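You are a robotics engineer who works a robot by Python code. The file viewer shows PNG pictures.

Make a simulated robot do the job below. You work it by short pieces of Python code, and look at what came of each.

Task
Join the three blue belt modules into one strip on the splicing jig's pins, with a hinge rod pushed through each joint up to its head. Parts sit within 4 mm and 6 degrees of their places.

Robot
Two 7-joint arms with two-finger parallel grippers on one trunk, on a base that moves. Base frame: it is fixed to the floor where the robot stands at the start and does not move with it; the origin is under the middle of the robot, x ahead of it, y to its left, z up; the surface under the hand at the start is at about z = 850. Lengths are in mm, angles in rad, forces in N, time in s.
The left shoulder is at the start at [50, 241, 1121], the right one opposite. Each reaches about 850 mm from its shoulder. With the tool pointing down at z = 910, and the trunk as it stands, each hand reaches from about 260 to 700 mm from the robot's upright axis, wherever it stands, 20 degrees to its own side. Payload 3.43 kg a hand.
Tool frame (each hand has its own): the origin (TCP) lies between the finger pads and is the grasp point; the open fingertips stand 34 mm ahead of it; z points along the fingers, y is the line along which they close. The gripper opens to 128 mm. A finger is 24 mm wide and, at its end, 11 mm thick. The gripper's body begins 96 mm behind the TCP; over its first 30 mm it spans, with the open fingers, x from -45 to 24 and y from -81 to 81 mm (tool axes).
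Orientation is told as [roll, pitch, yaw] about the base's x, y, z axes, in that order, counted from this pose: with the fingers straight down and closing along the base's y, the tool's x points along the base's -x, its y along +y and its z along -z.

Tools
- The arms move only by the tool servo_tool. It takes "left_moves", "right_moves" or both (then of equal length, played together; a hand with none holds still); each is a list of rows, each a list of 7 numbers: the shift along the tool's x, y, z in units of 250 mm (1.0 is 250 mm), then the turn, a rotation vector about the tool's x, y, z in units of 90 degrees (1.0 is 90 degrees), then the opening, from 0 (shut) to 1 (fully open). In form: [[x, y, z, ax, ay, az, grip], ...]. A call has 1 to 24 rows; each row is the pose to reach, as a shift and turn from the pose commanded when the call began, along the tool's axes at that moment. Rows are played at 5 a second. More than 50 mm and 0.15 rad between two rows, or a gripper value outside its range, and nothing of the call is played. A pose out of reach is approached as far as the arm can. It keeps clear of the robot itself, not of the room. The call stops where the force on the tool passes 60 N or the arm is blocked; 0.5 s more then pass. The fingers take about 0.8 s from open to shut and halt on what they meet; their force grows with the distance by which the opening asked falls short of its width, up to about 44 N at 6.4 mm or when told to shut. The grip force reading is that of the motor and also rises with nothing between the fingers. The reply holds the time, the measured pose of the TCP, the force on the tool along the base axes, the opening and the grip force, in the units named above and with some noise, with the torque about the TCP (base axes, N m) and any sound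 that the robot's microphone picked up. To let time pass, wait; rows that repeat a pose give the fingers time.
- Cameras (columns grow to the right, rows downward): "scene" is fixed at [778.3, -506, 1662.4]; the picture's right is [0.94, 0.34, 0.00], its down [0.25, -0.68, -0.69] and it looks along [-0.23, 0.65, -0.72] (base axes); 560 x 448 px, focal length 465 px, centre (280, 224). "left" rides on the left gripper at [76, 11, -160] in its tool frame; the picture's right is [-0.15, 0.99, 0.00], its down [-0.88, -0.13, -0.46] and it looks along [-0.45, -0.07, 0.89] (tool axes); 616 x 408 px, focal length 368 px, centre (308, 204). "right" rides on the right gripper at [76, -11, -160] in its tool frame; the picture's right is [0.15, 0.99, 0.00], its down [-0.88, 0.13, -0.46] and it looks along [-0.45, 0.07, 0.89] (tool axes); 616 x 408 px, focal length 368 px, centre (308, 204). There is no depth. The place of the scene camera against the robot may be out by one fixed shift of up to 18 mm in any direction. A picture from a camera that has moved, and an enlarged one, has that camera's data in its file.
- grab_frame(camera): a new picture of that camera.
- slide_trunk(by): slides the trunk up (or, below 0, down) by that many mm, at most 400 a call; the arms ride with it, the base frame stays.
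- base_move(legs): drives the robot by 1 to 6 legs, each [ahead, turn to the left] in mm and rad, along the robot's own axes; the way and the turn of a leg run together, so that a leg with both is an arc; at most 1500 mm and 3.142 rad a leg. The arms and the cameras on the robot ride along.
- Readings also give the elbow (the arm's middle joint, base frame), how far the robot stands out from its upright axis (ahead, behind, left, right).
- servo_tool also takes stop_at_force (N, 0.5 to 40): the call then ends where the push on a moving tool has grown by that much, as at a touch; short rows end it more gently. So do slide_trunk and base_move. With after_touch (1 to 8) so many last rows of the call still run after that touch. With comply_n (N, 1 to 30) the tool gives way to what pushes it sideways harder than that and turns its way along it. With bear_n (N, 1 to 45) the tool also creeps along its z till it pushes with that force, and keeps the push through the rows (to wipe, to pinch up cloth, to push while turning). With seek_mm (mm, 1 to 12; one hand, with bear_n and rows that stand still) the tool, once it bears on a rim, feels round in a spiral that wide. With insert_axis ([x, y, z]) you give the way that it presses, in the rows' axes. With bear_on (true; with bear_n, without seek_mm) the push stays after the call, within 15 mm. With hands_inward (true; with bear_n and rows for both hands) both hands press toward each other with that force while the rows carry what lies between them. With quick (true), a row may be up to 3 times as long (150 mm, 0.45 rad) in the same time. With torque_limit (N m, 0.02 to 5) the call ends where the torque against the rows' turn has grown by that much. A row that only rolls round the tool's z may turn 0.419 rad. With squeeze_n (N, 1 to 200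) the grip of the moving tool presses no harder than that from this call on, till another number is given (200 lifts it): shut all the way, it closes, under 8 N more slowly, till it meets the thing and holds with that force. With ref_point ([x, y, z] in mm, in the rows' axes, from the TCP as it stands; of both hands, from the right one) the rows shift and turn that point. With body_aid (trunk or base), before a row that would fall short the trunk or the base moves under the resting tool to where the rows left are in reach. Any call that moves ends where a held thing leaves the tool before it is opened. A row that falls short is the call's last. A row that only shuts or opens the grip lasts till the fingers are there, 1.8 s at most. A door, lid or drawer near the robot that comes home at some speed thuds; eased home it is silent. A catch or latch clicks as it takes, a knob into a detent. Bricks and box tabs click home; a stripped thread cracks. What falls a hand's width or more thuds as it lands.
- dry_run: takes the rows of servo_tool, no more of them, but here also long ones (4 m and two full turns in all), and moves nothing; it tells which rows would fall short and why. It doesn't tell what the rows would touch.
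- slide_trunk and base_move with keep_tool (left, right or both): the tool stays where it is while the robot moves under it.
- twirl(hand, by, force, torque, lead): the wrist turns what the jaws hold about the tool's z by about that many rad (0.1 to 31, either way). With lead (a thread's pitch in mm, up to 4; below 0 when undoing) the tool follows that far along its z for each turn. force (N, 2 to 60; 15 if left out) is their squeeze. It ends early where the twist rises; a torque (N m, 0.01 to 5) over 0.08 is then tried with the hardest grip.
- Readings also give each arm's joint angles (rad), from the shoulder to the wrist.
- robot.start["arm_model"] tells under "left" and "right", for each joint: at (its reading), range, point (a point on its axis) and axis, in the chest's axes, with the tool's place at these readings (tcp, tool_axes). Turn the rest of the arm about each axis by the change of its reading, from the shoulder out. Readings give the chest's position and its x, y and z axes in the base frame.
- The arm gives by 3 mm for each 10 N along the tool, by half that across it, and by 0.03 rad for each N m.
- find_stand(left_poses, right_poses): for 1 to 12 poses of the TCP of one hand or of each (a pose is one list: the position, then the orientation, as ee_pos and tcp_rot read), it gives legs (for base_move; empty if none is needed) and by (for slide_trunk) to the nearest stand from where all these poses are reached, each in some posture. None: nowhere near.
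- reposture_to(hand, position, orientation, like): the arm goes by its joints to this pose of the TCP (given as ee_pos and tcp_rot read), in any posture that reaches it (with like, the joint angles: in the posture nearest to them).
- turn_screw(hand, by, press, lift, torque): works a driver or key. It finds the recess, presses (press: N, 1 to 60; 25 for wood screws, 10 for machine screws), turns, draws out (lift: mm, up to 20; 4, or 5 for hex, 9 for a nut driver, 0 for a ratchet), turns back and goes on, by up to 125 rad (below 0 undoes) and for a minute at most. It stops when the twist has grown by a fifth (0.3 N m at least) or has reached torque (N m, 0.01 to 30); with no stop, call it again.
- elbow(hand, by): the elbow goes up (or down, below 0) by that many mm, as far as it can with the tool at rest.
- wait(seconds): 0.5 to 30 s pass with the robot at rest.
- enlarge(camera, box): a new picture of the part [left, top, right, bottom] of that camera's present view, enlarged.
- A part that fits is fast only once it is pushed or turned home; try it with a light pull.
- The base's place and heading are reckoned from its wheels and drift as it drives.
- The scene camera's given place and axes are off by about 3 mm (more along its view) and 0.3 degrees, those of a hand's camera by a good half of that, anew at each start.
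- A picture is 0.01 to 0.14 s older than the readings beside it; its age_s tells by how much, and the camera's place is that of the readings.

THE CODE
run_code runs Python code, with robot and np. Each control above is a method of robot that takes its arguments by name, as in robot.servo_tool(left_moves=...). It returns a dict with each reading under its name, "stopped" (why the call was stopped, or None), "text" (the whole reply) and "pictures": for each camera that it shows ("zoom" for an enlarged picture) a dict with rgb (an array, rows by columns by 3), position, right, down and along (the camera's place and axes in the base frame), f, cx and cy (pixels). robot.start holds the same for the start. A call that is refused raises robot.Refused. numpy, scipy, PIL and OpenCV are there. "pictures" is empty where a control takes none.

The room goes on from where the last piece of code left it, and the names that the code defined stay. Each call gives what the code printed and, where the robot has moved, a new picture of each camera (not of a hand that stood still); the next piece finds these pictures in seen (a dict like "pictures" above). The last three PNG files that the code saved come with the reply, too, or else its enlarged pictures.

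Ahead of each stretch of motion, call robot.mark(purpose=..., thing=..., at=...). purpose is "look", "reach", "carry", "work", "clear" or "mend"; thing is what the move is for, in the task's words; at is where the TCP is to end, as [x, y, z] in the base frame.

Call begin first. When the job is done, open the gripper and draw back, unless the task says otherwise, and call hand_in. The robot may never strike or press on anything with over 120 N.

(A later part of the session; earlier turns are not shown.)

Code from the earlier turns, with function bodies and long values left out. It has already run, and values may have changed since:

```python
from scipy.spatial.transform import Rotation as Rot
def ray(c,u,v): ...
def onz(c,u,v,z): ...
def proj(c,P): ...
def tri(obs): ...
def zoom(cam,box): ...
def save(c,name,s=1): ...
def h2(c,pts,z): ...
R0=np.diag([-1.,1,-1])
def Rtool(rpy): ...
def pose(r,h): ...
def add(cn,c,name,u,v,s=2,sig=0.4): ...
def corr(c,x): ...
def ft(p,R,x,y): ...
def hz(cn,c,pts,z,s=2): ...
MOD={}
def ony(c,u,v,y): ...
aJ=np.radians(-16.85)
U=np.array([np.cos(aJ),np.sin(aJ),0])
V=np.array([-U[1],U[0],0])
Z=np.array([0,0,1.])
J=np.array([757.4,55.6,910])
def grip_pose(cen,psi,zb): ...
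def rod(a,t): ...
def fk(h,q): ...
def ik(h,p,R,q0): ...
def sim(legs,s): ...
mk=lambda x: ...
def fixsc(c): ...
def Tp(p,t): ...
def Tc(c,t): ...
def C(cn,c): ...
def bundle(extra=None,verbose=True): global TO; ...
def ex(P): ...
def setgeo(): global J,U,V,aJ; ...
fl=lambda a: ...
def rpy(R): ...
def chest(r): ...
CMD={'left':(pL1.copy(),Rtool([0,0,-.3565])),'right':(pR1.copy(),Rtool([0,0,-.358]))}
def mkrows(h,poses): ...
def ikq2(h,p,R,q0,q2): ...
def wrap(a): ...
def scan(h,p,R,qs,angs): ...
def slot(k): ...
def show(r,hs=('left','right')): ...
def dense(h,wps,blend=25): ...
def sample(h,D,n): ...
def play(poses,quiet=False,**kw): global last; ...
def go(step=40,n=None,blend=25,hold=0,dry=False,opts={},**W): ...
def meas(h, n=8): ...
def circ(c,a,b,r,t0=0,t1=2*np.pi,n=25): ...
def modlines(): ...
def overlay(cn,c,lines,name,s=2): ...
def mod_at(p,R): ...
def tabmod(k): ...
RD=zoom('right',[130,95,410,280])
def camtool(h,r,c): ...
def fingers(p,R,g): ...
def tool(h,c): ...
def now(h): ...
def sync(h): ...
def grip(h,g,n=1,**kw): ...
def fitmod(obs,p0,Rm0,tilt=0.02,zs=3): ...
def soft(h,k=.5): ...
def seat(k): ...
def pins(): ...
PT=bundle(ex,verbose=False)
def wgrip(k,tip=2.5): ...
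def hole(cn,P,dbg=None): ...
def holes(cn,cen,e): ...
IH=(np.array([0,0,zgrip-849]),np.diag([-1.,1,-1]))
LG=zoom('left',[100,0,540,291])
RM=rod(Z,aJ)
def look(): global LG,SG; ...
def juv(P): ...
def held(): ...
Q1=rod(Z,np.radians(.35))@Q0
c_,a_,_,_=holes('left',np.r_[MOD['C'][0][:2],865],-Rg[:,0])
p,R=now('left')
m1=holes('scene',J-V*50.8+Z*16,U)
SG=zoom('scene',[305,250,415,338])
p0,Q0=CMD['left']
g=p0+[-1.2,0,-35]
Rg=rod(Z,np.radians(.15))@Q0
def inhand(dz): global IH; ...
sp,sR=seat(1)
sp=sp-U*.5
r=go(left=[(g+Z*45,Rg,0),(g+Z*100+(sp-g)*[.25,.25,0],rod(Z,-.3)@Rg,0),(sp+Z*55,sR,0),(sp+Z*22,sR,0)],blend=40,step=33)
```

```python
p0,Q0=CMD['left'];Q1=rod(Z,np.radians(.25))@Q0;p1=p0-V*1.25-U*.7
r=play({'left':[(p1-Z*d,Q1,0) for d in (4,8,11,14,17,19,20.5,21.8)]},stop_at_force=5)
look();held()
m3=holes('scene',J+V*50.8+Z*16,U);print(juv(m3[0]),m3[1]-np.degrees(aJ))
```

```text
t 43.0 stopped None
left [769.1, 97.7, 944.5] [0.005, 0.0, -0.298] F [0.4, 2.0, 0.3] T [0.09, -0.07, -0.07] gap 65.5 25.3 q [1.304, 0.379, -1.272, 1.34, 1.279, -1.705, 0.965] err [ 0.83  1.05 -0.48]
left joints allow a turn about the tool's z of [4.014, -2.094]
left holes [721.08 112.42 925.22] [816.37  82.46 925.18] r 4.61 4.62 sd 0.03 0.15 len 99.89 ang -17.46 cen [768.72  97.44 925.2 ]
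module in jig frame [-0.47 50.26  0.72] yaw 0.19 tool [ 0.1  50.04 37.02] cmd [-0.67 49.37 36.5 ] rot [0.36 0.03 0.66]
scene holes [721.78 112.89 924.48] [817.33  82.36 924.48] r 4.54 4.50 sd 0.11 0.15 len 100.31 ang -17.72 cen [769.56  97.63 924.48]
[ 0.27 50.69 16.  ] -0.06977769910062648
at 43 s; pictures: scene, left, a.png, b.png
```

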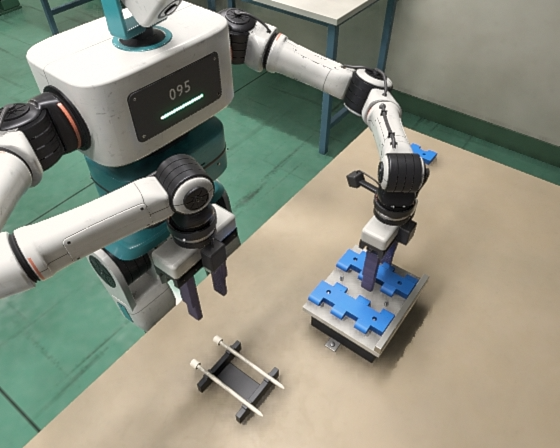

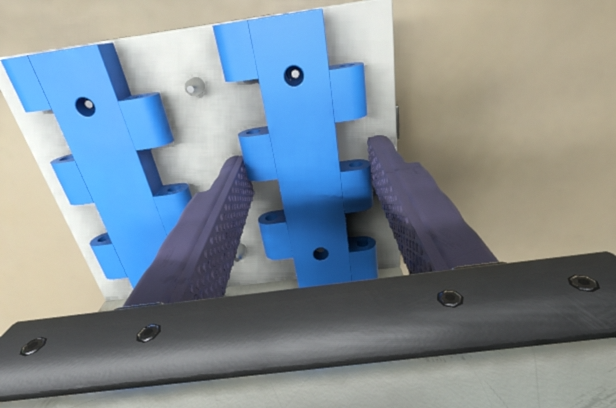

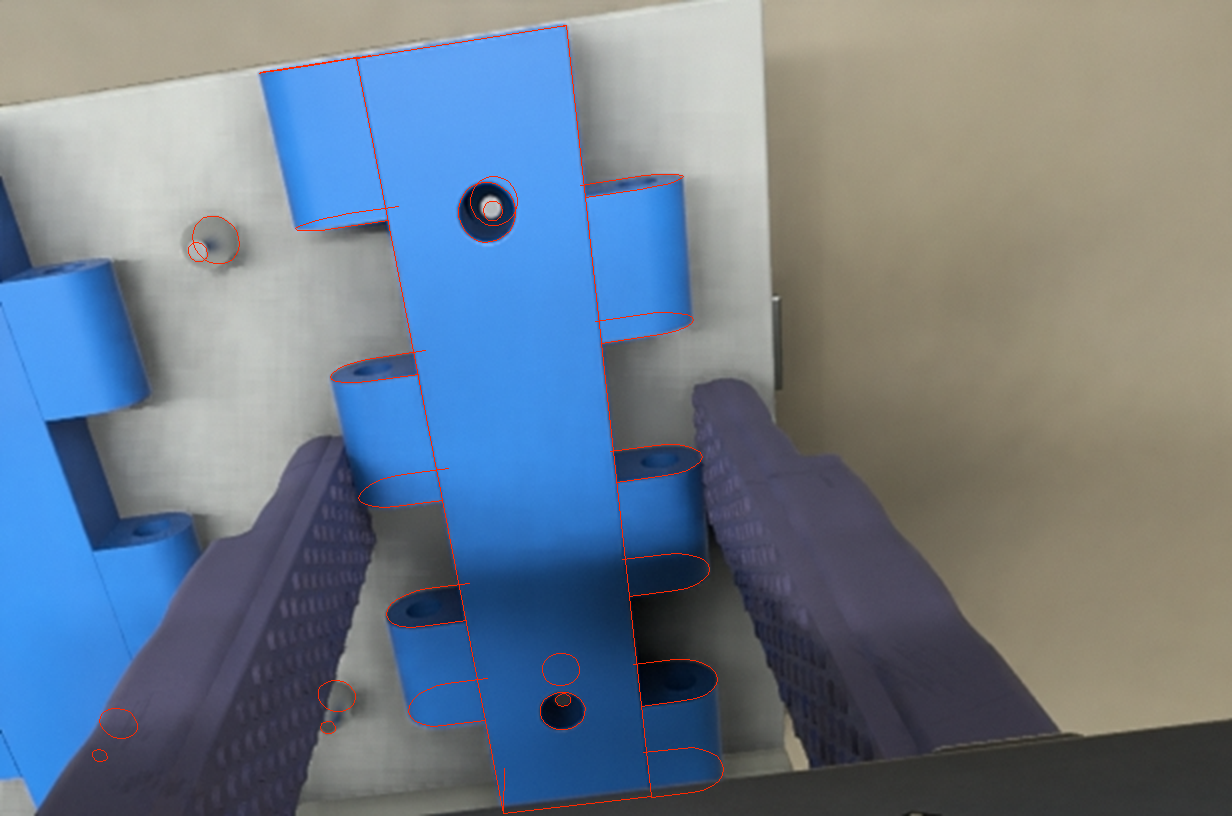

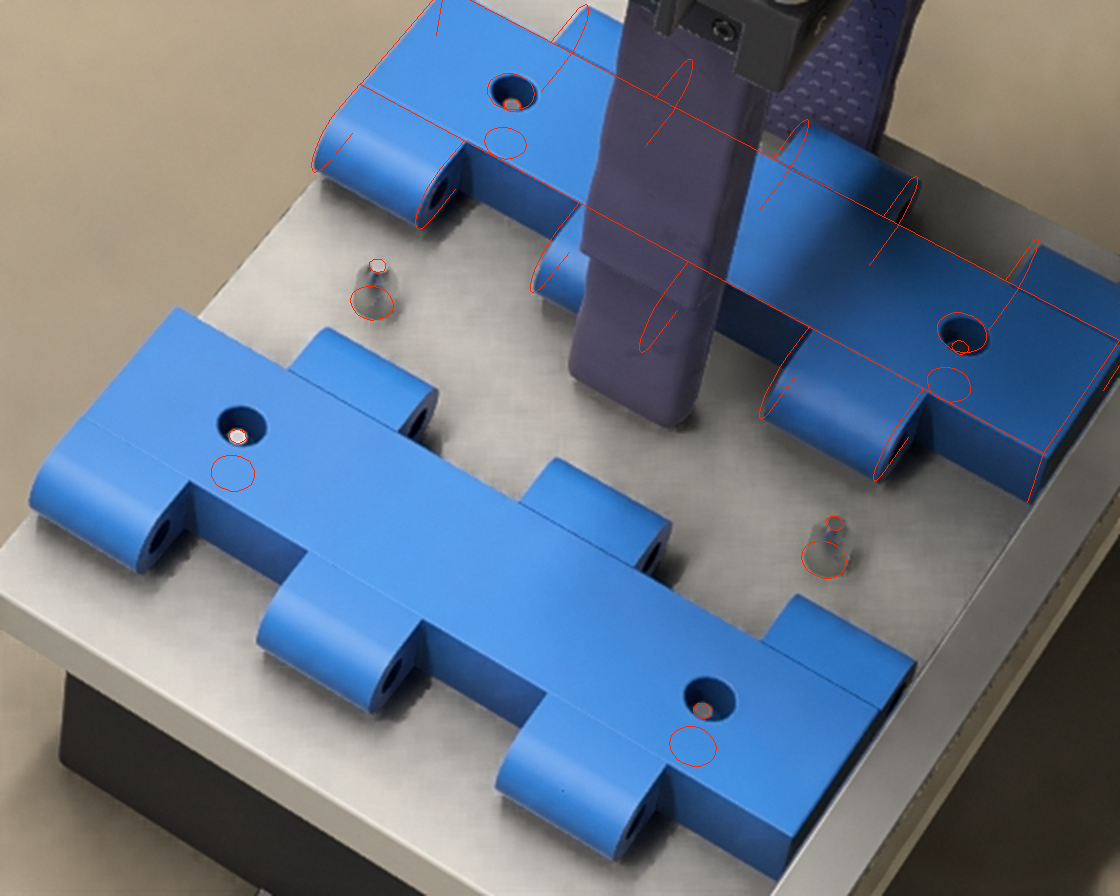

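```python
p0,Q0=CMD['left']
robot.mark(purpose='clear',thing='second blue belt module',at=fl(p0+Z*50))
r=grip('left',80,1)
g,Rg=wgrip('A',tip=4)
robot.mark(purpose='reach',thing='third blue belt module',at=fl(g))
r=go(left=[(p0+Z*50,Q0,82),(p0+Z*50+(g-p0)*[.25,.25,0],Q0,84),(g+Z*70,Rg,86),(g+Z*33,Rg,86)],step=42,blend=35)
c_,a_,ha,hb=holes('left',np.r_[MOD['A'][0][:2],865],-Rg[:,0]);p,R=now('left')
L=np.linalg.norm(ha[0]-hb[0]);hgt=(p[2]+157-865)*99.92/L-157
print('module-tool',c_-p,'true height over top',hgt,a_-np.degrees(rpy(R)[2]),np.degrees(rpy(R)))
m3=holes('scene',J+V*50.8+Z*16,U);print(juv(m3[0]),m3[1]-np.degrees(aJ))
sp,sR=seat(0)
print(robot.dry_run(left_moves=mkrows('left',[(g,Rg,60),(g+Z*45,Rg,60),(g+Z*105+(sp-g)*[.35,.35,0],Rg,60),(sp+Z*58,sR,60),(sp+Z*10,sR,60)]))['text'])
```

```text
t 43.8 stopped None
left [768.4, 97.5, 945.0] [0.005, 0.0, -0.298] F [0.6, 0.5, 0.0] T [0.03, 0.0, 0.0] gap 79.8 0.1 q [1.302, 0.379, -1.272, 1.346, 1.279, -1.703, 0.969] err [0.13 0.85 0.02]
left_mean force [0.45, 0.85, 0.58]
right_mean force [0.25, -0.18, 0.03]
left joints allow a turn about the tool's z of [4.014, -2.094]
t 47.9 stopped None
left [763.5, 610.5, 919.9] [0.005, -0.002, -0.334] F [0.1, 0.5, 1.2] T [0.0, 0.0, 0.03] gap 85.5 0.0 q [0.967, 1.611, -1.196, 1.532, 1.6, -1.34, -0.056] err [-1.07 -1.31 -0.6 ]
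left joints allow a turn about the tool's z of [2.793, -2.967]
left holes [717.25 627.7  865.  ] [811.82 595.27 865.  ] r 4.59 4.61 sd 0.03 0.05 len 99.98 ang -18.93 cen [764.53 611.48 865.  ]
module-tool [  0.98   1.9  -55.03] true height over top 54.904366756767814 0.24905487575819052 [  0.25  -0.14 -19.18]
scene holes [721.7  112.17 924.48] [817.1   82.03 924.48] r 4.56 4.57 sd 0.13 0.12 len 100.05 ang -17.53 cen [769.4   97.1  924.48]
[ 0.28 50.13 16.  ] 0.11681045769271137
every row is in reach
at 48 s; pictures: scene, left, 193_zoom.png, 196_zoom.png, 198_zoom.png
```

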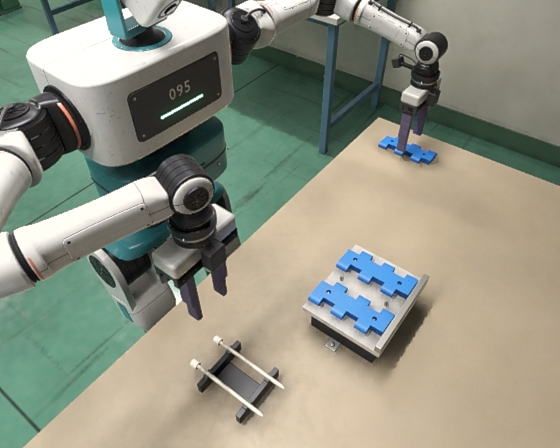

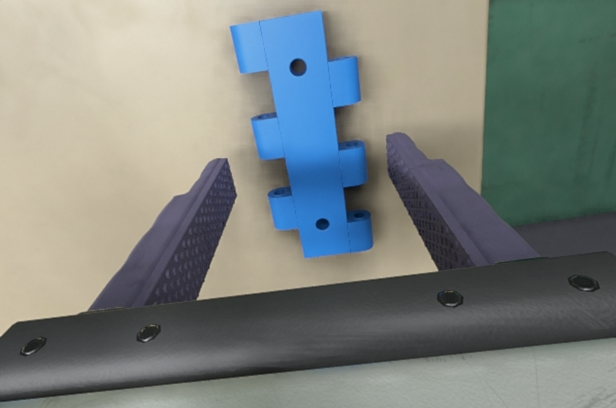

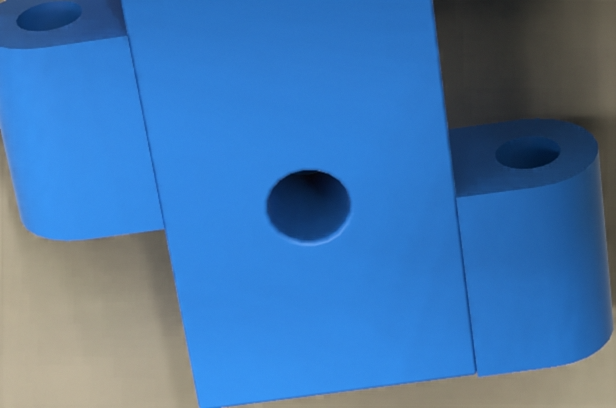

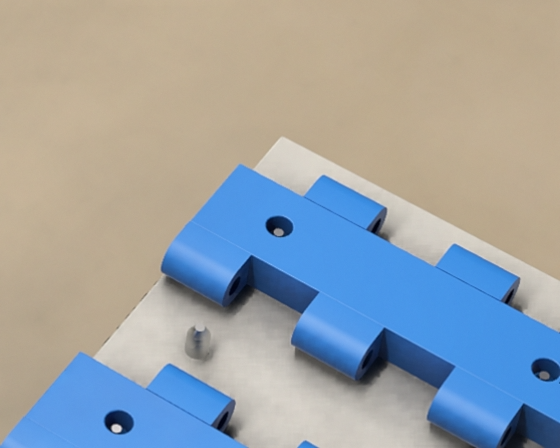

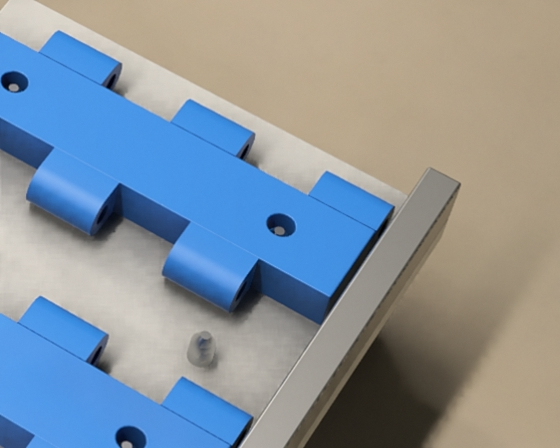

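```python
p0,Q0=CMD['left'];g=p0+[.8,1.5,-32.8];Rg=rod(Z,np.radians(.3))@Q0
r=go(left=[(g,Rg,80)],n=4)
assert not r['stopped'] and abs(r['left_wrist_force'][2])<4
r=grip('left',0,2,squeeze_n=28)
assert 64.5<r['left_finger_gap']<67
inhand(38)
sp,sR=seat(0);sp=sp-U*.4-V*1.0;sR=Rot.from_rotvec(RM@np.radians([-.15,-.08,0.1])).as_matrix()@sR
robot.mark(purpose='carry',thing='third blue belt module',at=fl(sp+Z*12))
r=go(left=[(g+Z*45,Rg,0),(g+Z*105+(sp-g)*[.35,.35,0],Rg,0),(sp+Z*60,sR,0),(sp+Z*22,sR,0)],blend=40,step=33)
look()
if not r['stopped']: held()
```

```text
t 49.3 stopped None
left [766.0, 614.5, 888.1] [0.003, -0.002, -0.334] F [0.5, -0.4, -1.0] T [0.02, -0.01, 0.02] gap 79.7 0.0 q [0.92, 1.574, -1.232, 1.485, 1.599, -1.258, -0.07] err [0.63 1.19 0.4 ]
left joints allow a turn about the tool's z of [2.793, -2.967]
t 50.7 stopped None
left [766.1, 614.5, 888.0] [0.003, -0.002, -0.334] F [-0.5, 0.3, -0.8] T [0.0, 0.03, 0.03] gap 65.6 25.6 q [0.92, 1.574, -1.232, 1.485, 1.599, -1.258, -0.072] err [0.73 1.19 0.3 ]
left_mean force [-0.01, 0.2, -0.21]
right_mean force [-0.07, 0.03, 0.06]
left joints allow a turn about the tool's z of [2.793, -2.967]
left holes [717.4  631.81 866.2 ] [811.07 599.16 866.34] r 4.56 4.57 sd 0.03 0.06 len 99.20 ang -19.22 cen [764.24 615.49 866.27]
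depth from scale 39.30508689277357
IH [ 1.69  0.13 38.  ] -0.02967741585155892
t 55.9 stopped None
left [754.6, 46.3, 968.2] [-0.002, -0.002, -0.306] F [-0.2, 0.3, -1.2] T [0.01, -0.01, 0.02] gap 65.6 25.2 q [1.382, 0.244, -1.316, 1.243, 1.328, -1.705, 1.011] err [-0.22 -1.64 -0.28]
left joints allow a turn about the tool's z of [4.014, -2.094]
left holes [705.81  63.19 944.76] [800.4   33.09 945.01] r 4.57 4.60 sd 0.03 0.07 len 99.27 ang -17.65 cen [753.11  48.14 944.88]
module in jig frame [-0.41 -1.46 20.41] yaw 0.0 tool [ 1.21 -1.59 58.41] cmd [ 1.29 -1.13 60.  ] rot [-0.   -0.14  0.07]
at 56 s; pictures: scene, left, a.png, b.png
```

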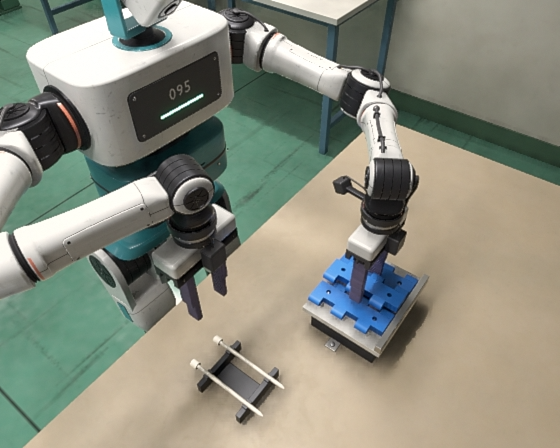

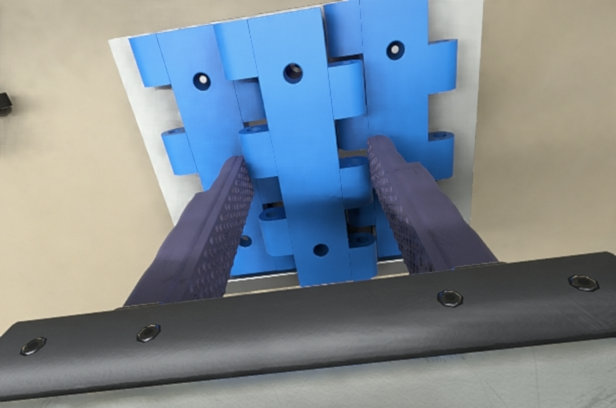

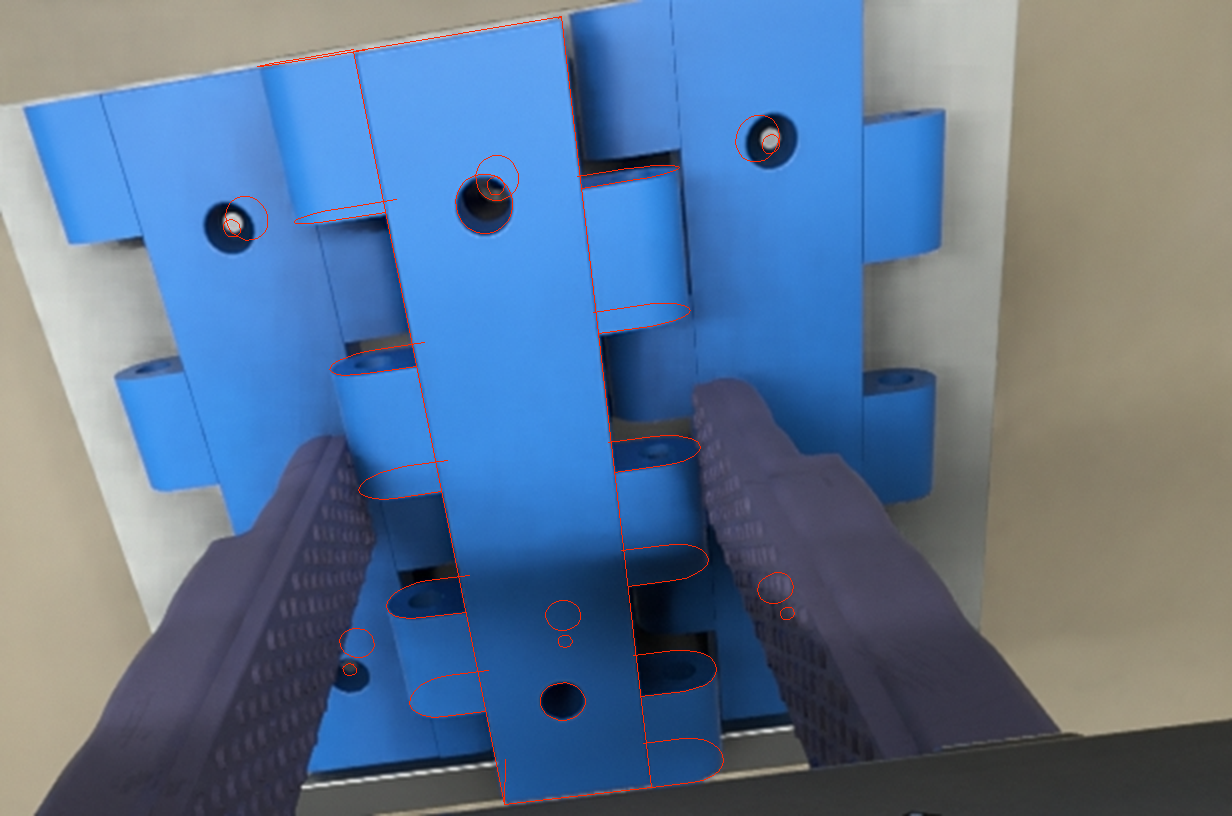

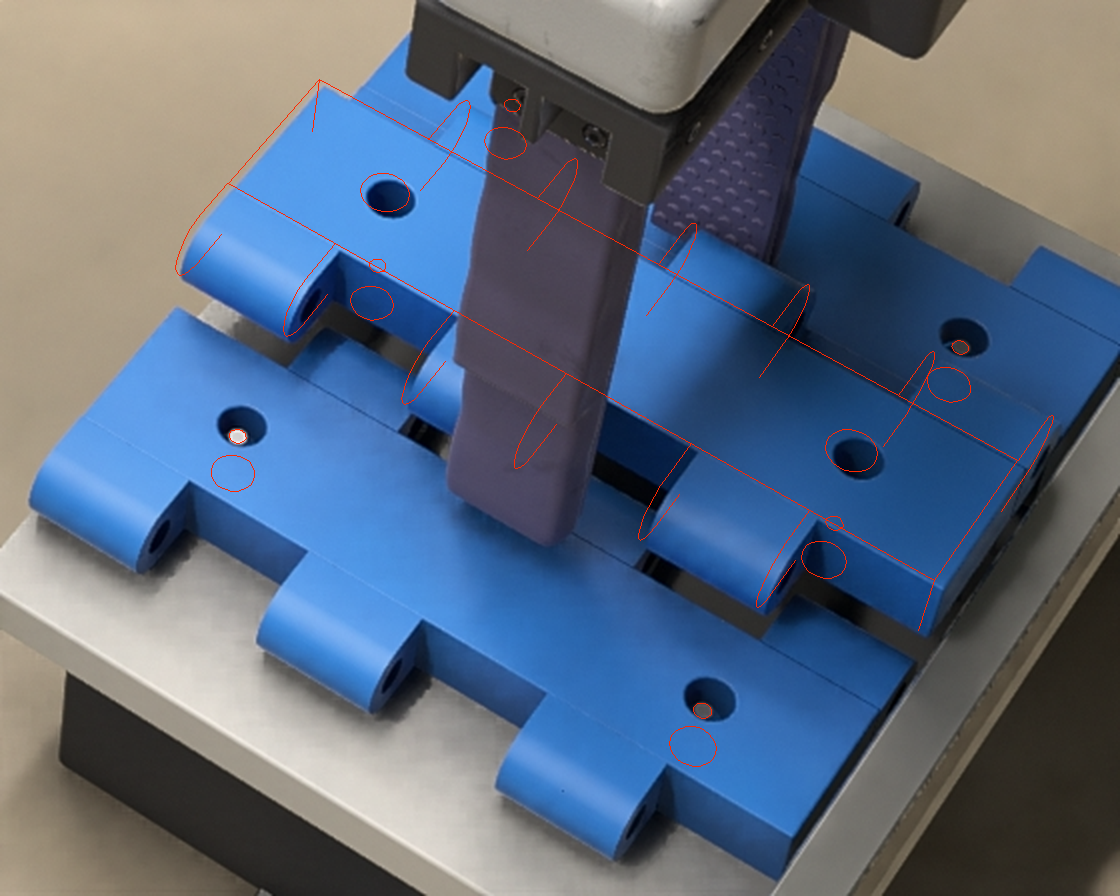

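```python
inhand(39.2)
def rel():
    p,R=now('left');o,yw=held()
    nb=[hole('left',J+Z*16+U*a+V*b) for a,b in ((-50,-50.8),(-50,50.5))]
    print('neighbours (hand)',[juv(x[0]) for x in nb],[round(x[2],2) for x in nb])
    ns=[hole('scene',J+Z*16+U*a+V*b) for a,b in ((-50,-50.8),(50,-50.8),(50,50.5))]
    print('neighbours (scene)',[juv(x[0]) for x in ns],'earlier near 3',juv(m3[2][0]))
    s=holes('scene',J+RM@o+Z*16,U);print('held (scene)',juv(s[0]),s[1]-np.degrees(aJ))
rel();save(LG,'a.png')
```

```text
left holes [705.95  63.08 943.57] [801.14  32.79 943.81] r 4.59 4.61 sd 0.03 0.07 len 99.90 ang -17.65 cen [753.55  47.94 943.69]
depth from scale 39.24039026624706
IH [ 1.19  0.07 39.2 ] -0.06598603597191044
left holes [705.95  63.08 943.56] [801.16  32.79 943.81] r 4.59 4.62 sd 0.03 0.07 len 99.91 ang -17.65 cen [753.55  47.93 943.69]
module in jig frame [ 0.08 -1.52 19.21] yaw 0.0 tool [ 1.21 -1.59 58.41] cmd [ 1.29 -1.13 60.  ] rot [-0.   -0.14  0.07]
neighbours (hand) [array([-50.45, -50.08,  16.  ]), array([-50.83,  50.16,  16.  ])] [np.float64(0.03), np.float64(0.03)]
neighbours (scene) [array([-49.33, -50.94,  16.  ]), array([ 50.78, -50.47,  16.  ]), array([50.36, 50.22, 16.  ])] earlier near 3 [-49.75  50.03  16.  ]
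scene holes [706.72  62.91 943.69] [802.26  32.48 943.69] r 4.56 4.54 sd 0.15 0.12 len 100.27 ang -17.67 cen [754.49  47.69 943.69]
held (scene) [ 1.05 -1.47 35.21] -0.0180923194498277
at 56 s; pictures: a.png
```

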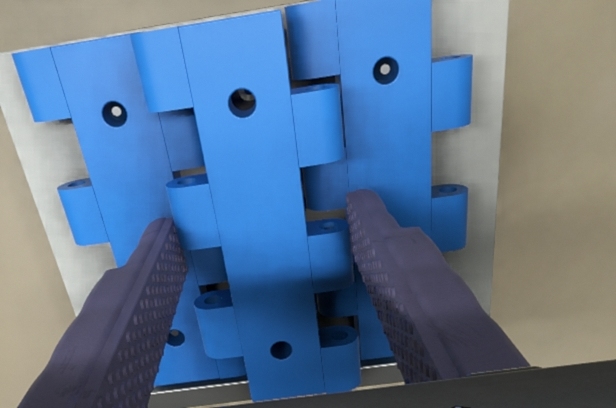

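```python
p0,Q0=CMD['left'];Q1=rod(Z,np.radians(.12))@Q0;p1=p0+V*1.6-U*.7
r=play({'left':[(p1-Z*d,Q1,0) for d in (1.2,2.6)]},stop_at_force=4)
rel();look()
```

```text
t 56.8 stopped None
left [755.0, 50.2, 964.5] [0.001, 0.001, -0.305] F [0.7, -0.2, -0.7] T [0.0, 0.0, 0.01] gap 65.5 25.9 q [1.375, 0.25, -1.318, 1.248, 1.325, -1.7, 1.009] err [ 0.36  0.52 -1.38]
left joints allow a turn about the tool's z of [4.014, -2.094]
left holes [706.95  64.38 940.74] [802.2   34.2  940.92] r 4.59 4.62 sd 0.03 0.07 len 99.92 ang -17.58 cen [754.58  49.29 940.83]
module in jig frame [ 0.65  0.09 16.35] yaw 0.07 tool [ 1.79  0.02 55.56] cmd [ 0.59  0.47 57.4 ] rot [ 0.01 -0.1   0.14]
neighbours (hand) [array([-49.02, -50.58,  16.  ]), array([-49.44,  49.88,  16.  ])] [np.float64(0.03), np.float64(0.03)]
neighbours (scene) [array([-49.31, -50.92,  16.  ]), array([ 50.78, -50.46,  16.  ]), array([50.35, 50.22, 16.  ])] earlier near 3 [-49.75  50.03  16.  ]
scene holes [706.5   64.84 940.83] [802.    34.78 940.83] r 4.54 4.52 sd 0.13 0.13 len 100.11 ang -17.47 cen [754.25  49.81 940.83]
held (scene) [ 0.18  0.48 32.35] 0.17829079034338235
at 57 s; pictures: scene, left, a.png, b.png
```

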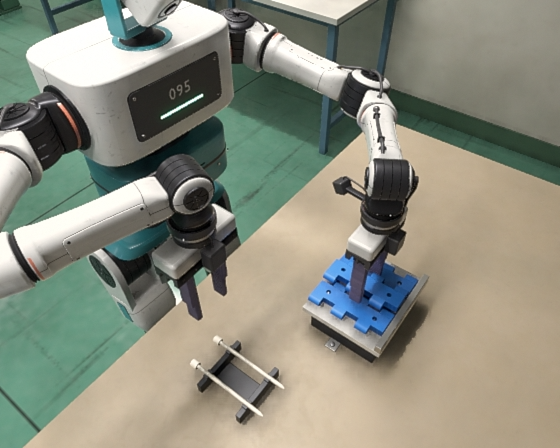

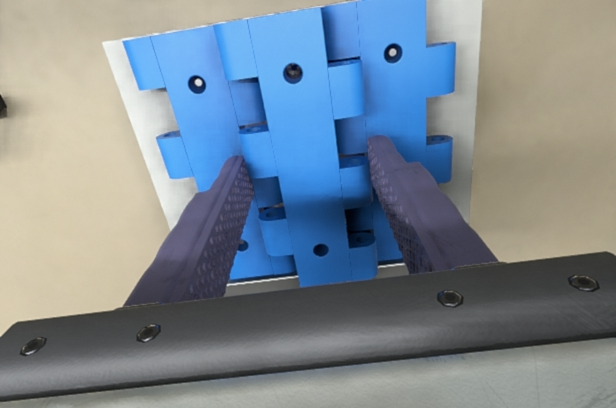

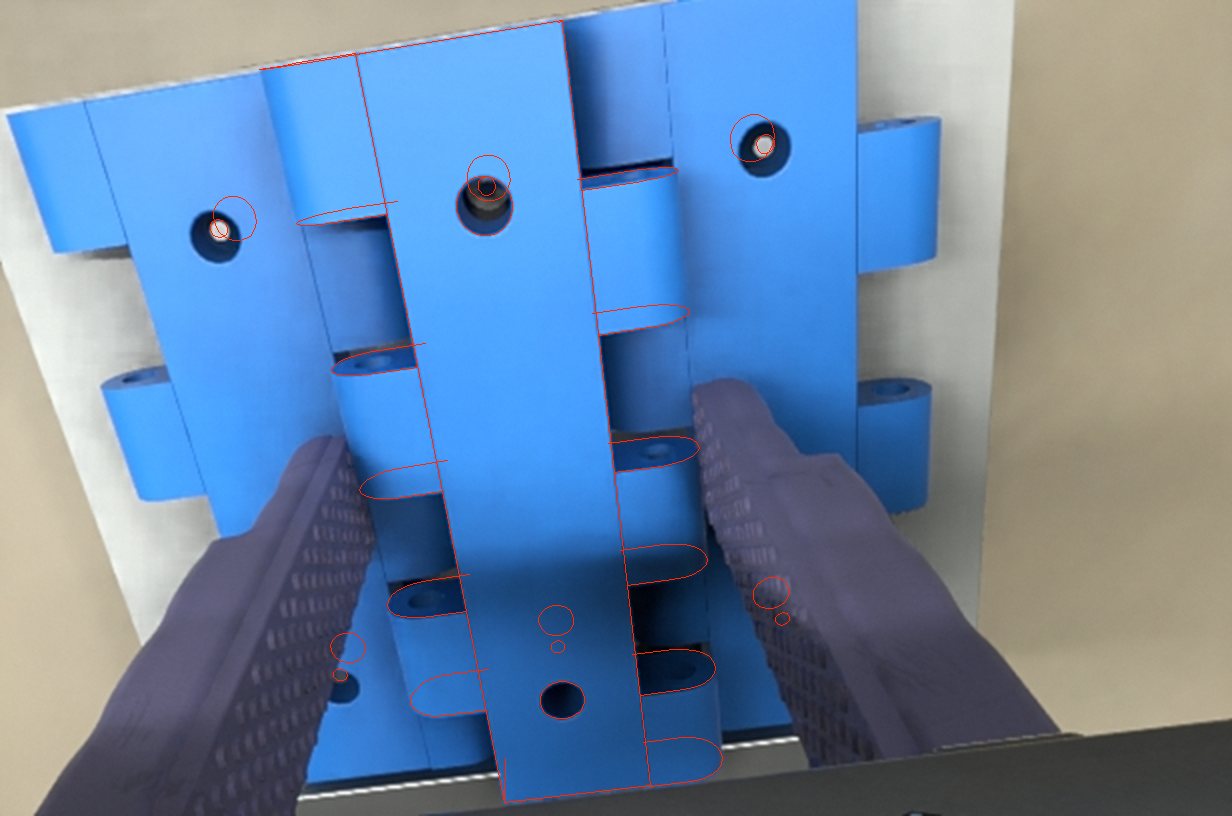

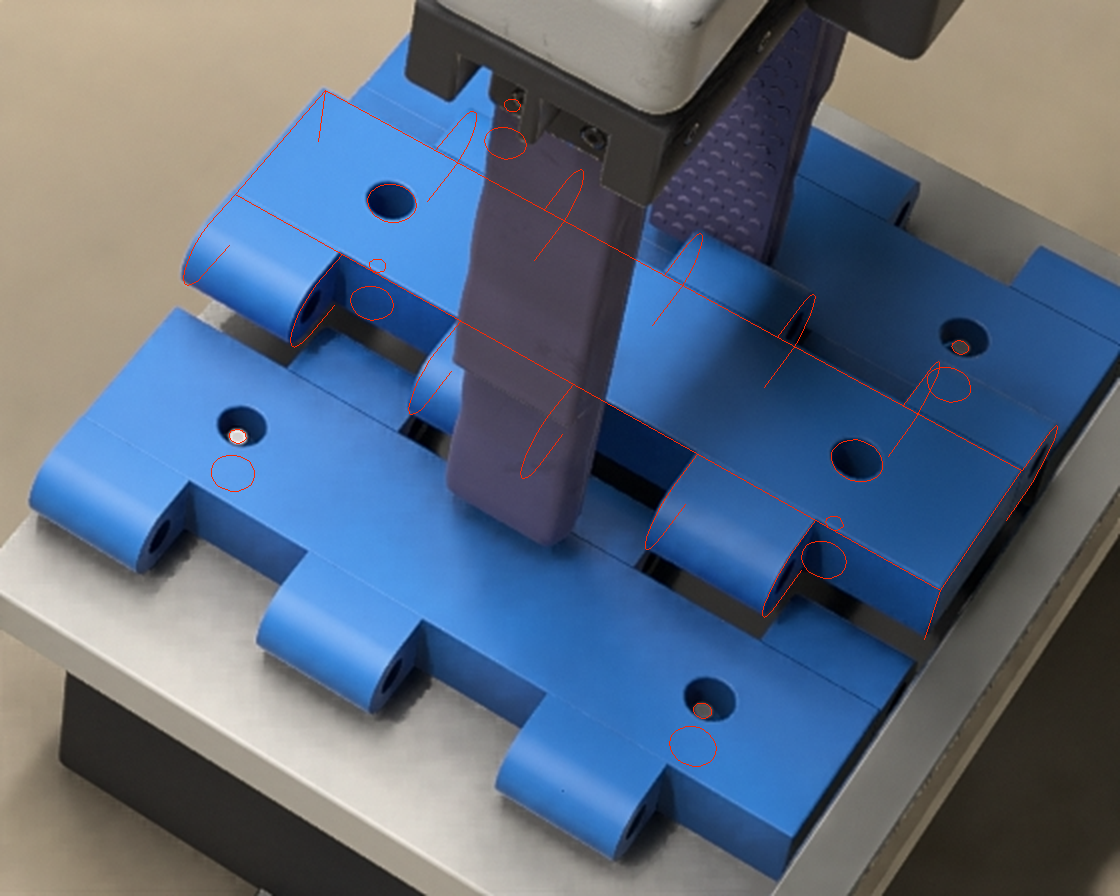

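```python
p0,Q0=CMD['left']
r=play({'left':[(p0-Z*d,Q0,0) for d in (1.8,3.4,4.8,5.8)]},stop_at_force=4)
rel();look()
```

```text
t 58.1 stopped None
left [755.9, 50.1, 960.1] [0.001, -0.001, -0.305] F [0.2, -0.3, -1.4] T [0.02, -0.01, 0.01] gap 65.5 25.8 q [1.368, 0.25, -1.319, 1.246, 1.319, -1.693, 1.005] err [1.26 0.42 0.02]
left joints allow a turn about the tool's z of [4.014, -2.094]
left holes [706.33  65.41 936.94] [801.6   35.33 937.12] r 4.59 4.62 sd 0.03 0.07 len 99.91 ang -17.52 cen [753.96  50.37 937.03]
module in jig frame [-0.26  0.93 12.55] yaw 0.13 tool [ 0.88  0.85 51.76] cmd [ 0.59  0.47 51.6 ] rot [ 0.05 -0.11  0.19]
neighbours (hand) [array([-50.39, -50.52,  16.  ]), array([-50.93,  50.35,  16.  ])] [np.float64(0.03), np.float64(0.03)]
neighbours (scene) [array([-49.3 , -50.99,  16.  ]), array([ 50.79, -50.58,  16.  ]), array([50.42, 50.17, 16.  ])] earlier near 3 [-49.75  50.03  16.  ]
scene holes [707.51  64.25 937.03] [802.81  33.98 937.03] r 4.54 4.52 sd 0.11 0.12 len 99.99 ang -17.62 cen [755.16  49.11 937.03]
held (scene) [ 1.25  0.09 28.55] 0.027262989982013153
at 58 s; pictures: scene, left, a.png, b.png
```

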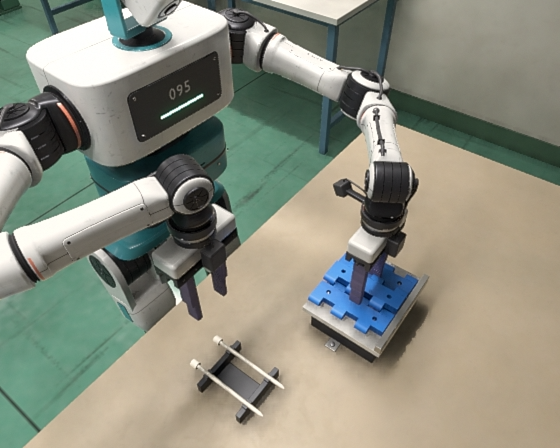

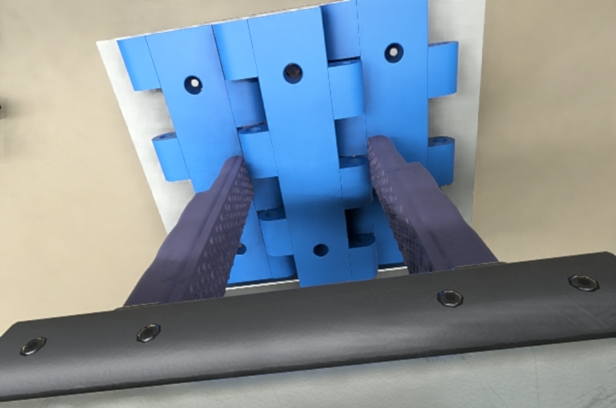

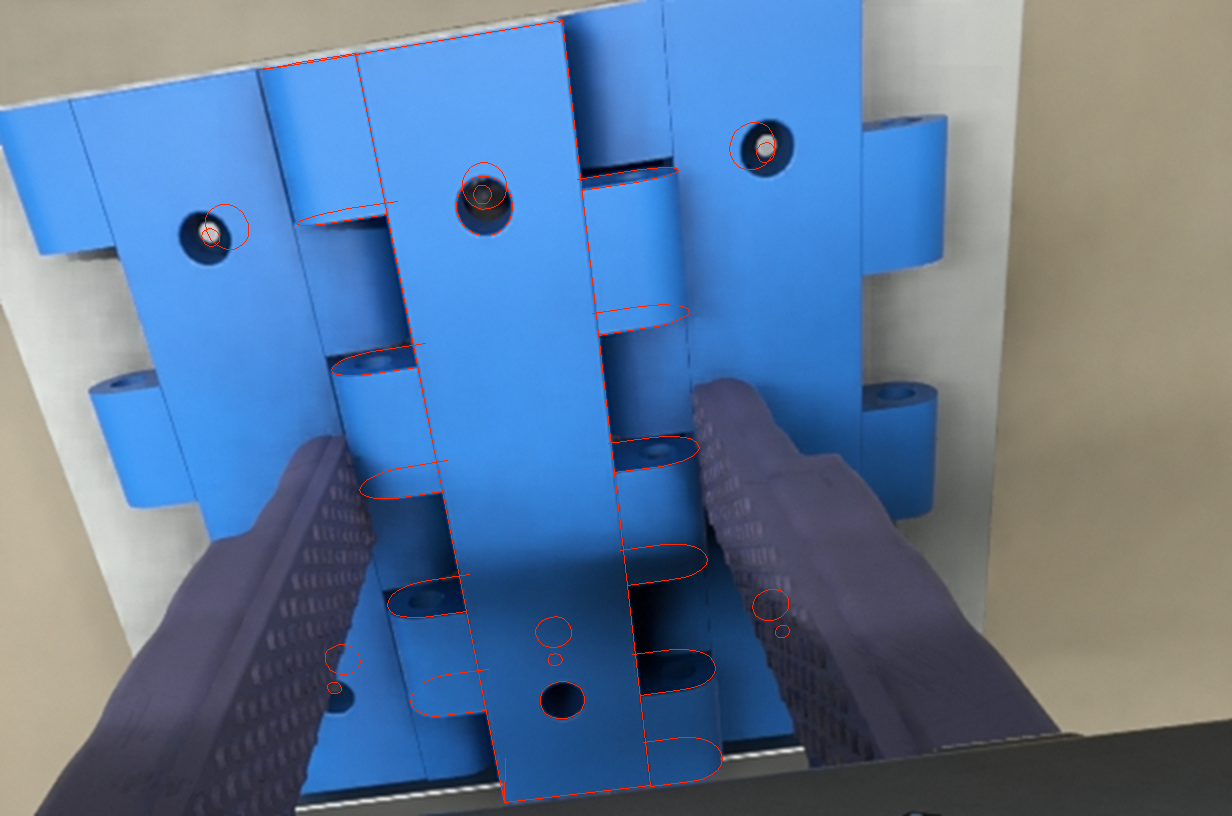

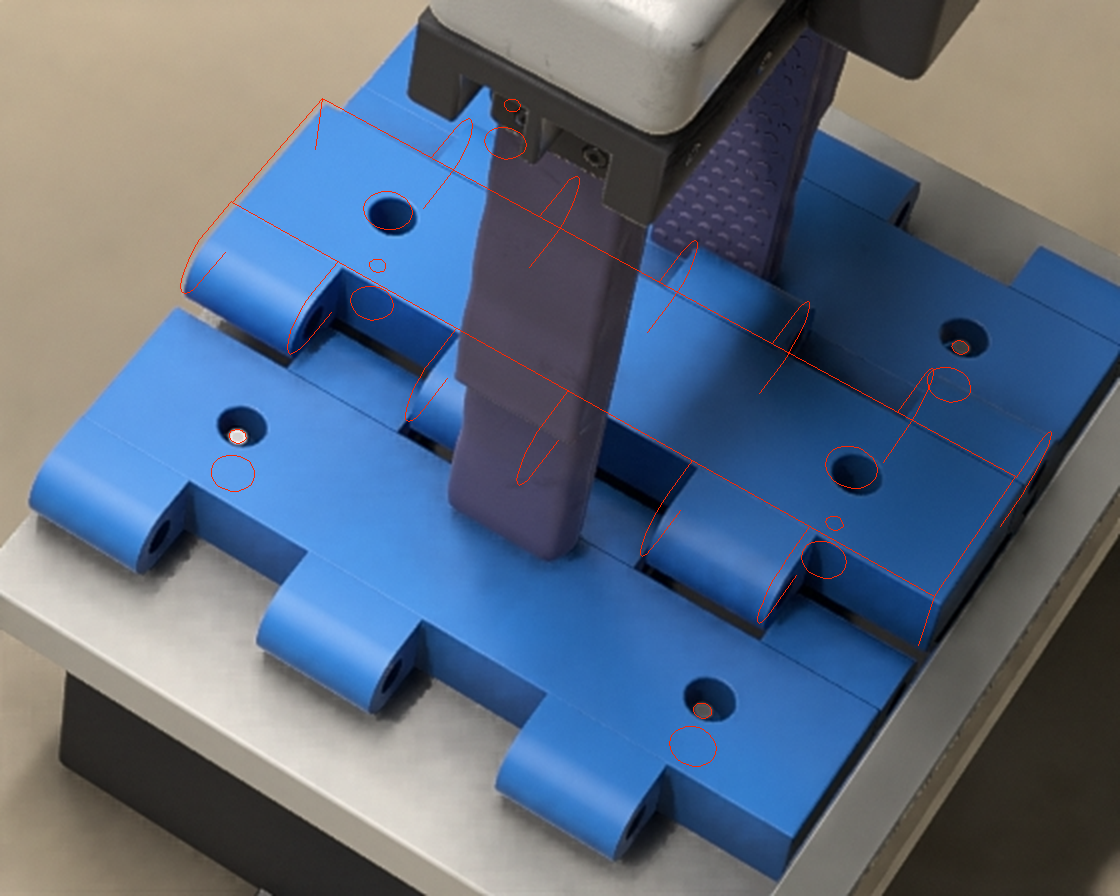

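```python
p0,Q0=CMD['left'];p1=p0-Z*.9-U*.6-V*.3
r=play({'left':[(p1,Q0,0),(p1,Q0,74)]})
def allholes():
    out={}
    for k in (-1,0,1):
        for a in (-50,50):
            x=hole('scene',J+Z*16+U*a+V*50.8*k);out[(k,a)]=x[0];print(k,a,juv(x[0]),round(x[1],2),round(x[2],2))
    return out
HS=allholes()
SG=zoom('scene',[305,250,415,338]);overlay('scene',SG,mod_at(J,RM),'b.png');LG=zoom('left',[120,0,560,291]);save(LG,'a.png',2)
```

```text
t 59.0 stopped None
left [754.0, 48.4, 958.9] [0.002, 0.0, -0.307] F [-0.3, -0.2, 2.5] T [0.03, 0.02, 0.01] gap 73.9 0.1 q [1.368, 0.25, -1.319, 1.246, 1.318, -1.693, 1.009] err [ 0.02 -1.17 -0.28]
left joints allow a turn about the tool's z of [4.014, -2.094]
-1 -50 [-49.51 -50.49  16.  ] 4.58 0.12
-1 50 [ 50.57 -50.4   16.  ] 4.57 0.12
0 -50 [-49.49  -0.46  16.  ] 4.59 0.11
0 50 [50.63 -0.5  16.  ] 4.51 0.13
1 -50 [-50.99  45.83  16.  ] 5.03 0.63
1 50 [50.41 50.11 16.  ] 4.53 0.18
at 59 s; pictures: scene, left, b.png, a.png
```

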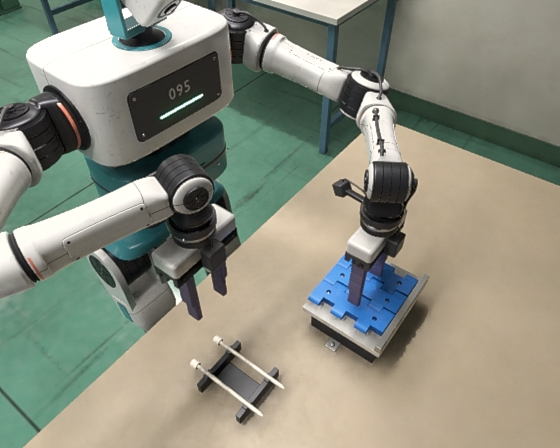

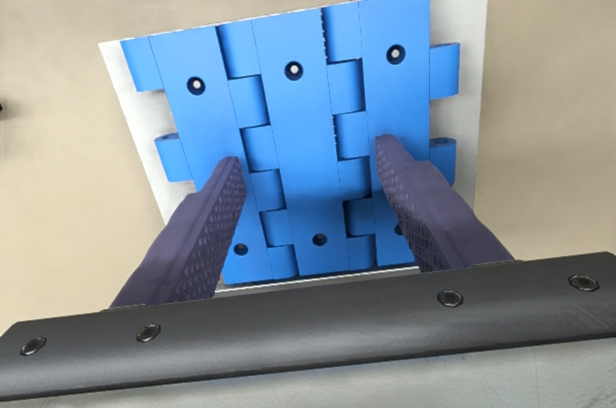

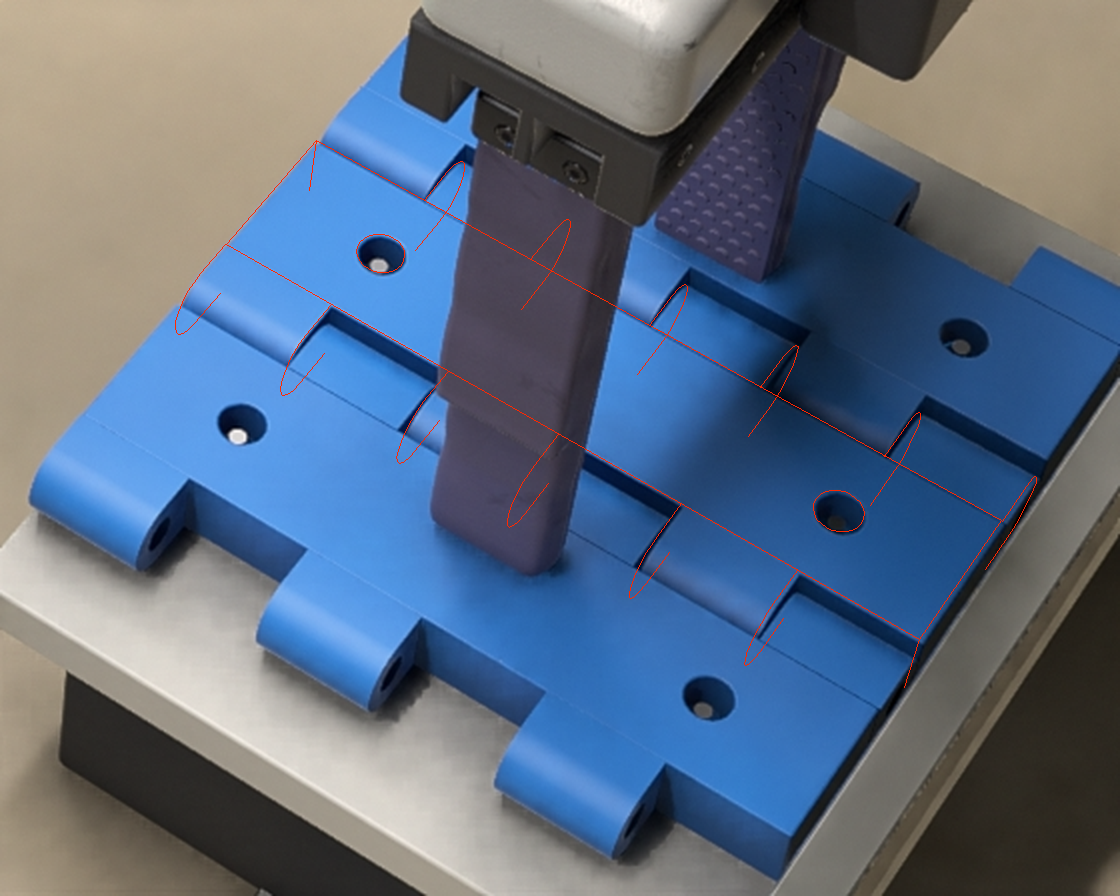

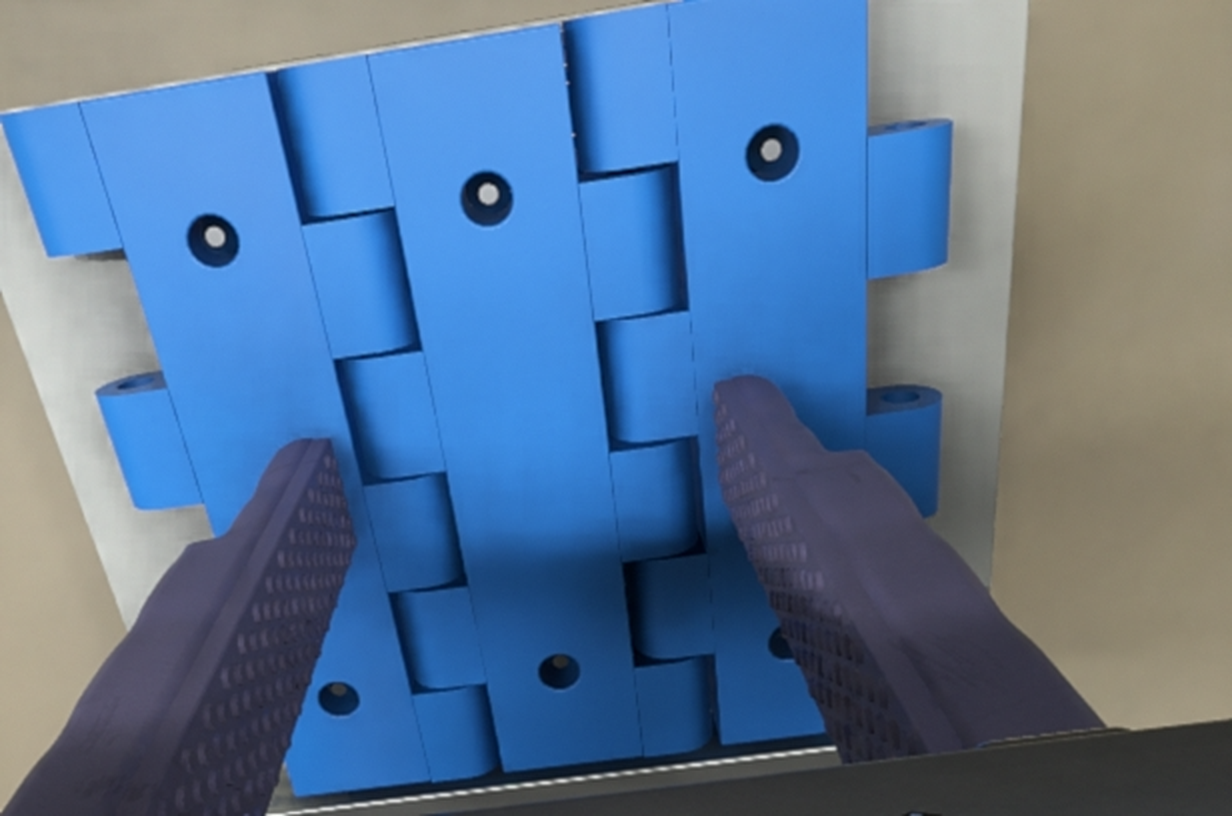

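```python
d=PT['tip1']-PT['head1'];print(np.linalg.norm(d),np.degrees(np.arctan2(d[1],d[0])),PT['head1'],PT['tip1'],PT['tip2'])
def rodlines(h,t,hl=14,hr=8,rr=3.1):
    e=(t-h)/np.linalg.norm(t-h);n=np.cross(Z,e);n/=np.linalg.norm(n);z=np.cross(e,n)
    return [circ(h,n,z,hr),circ(h+e*hl,n,z,hr),circ(h+e*hl,n,z,rr),circ(t-e*8,n,z,rr),circ(t,n,z,1),circ((t+h)/2,n,z,rr),np.array([h,t])]
SH=zoom('scene',[180,325,255,385]);ST=zoom('scene',[225,365,300,425])
off=PT['tip2']-PT['tip1']
L=rodlines(PT['head1'],PT['tip1'])+rodlines(PT['head1']+off,PT['tip2'])
overlay('scene',SH,L,'a.png');overlay('scene',ST,L,'b.png');overlay('right',RD,L,'c.png')
```

```text
162.5750875639285 -17.58515161385298 [ 511.22 -124.95  876.38] [ 666.19 -174.07  877.35] [ 647.97 -231.17  877.32]
at 59 s; pictures: a.png, b.png, c.png
```

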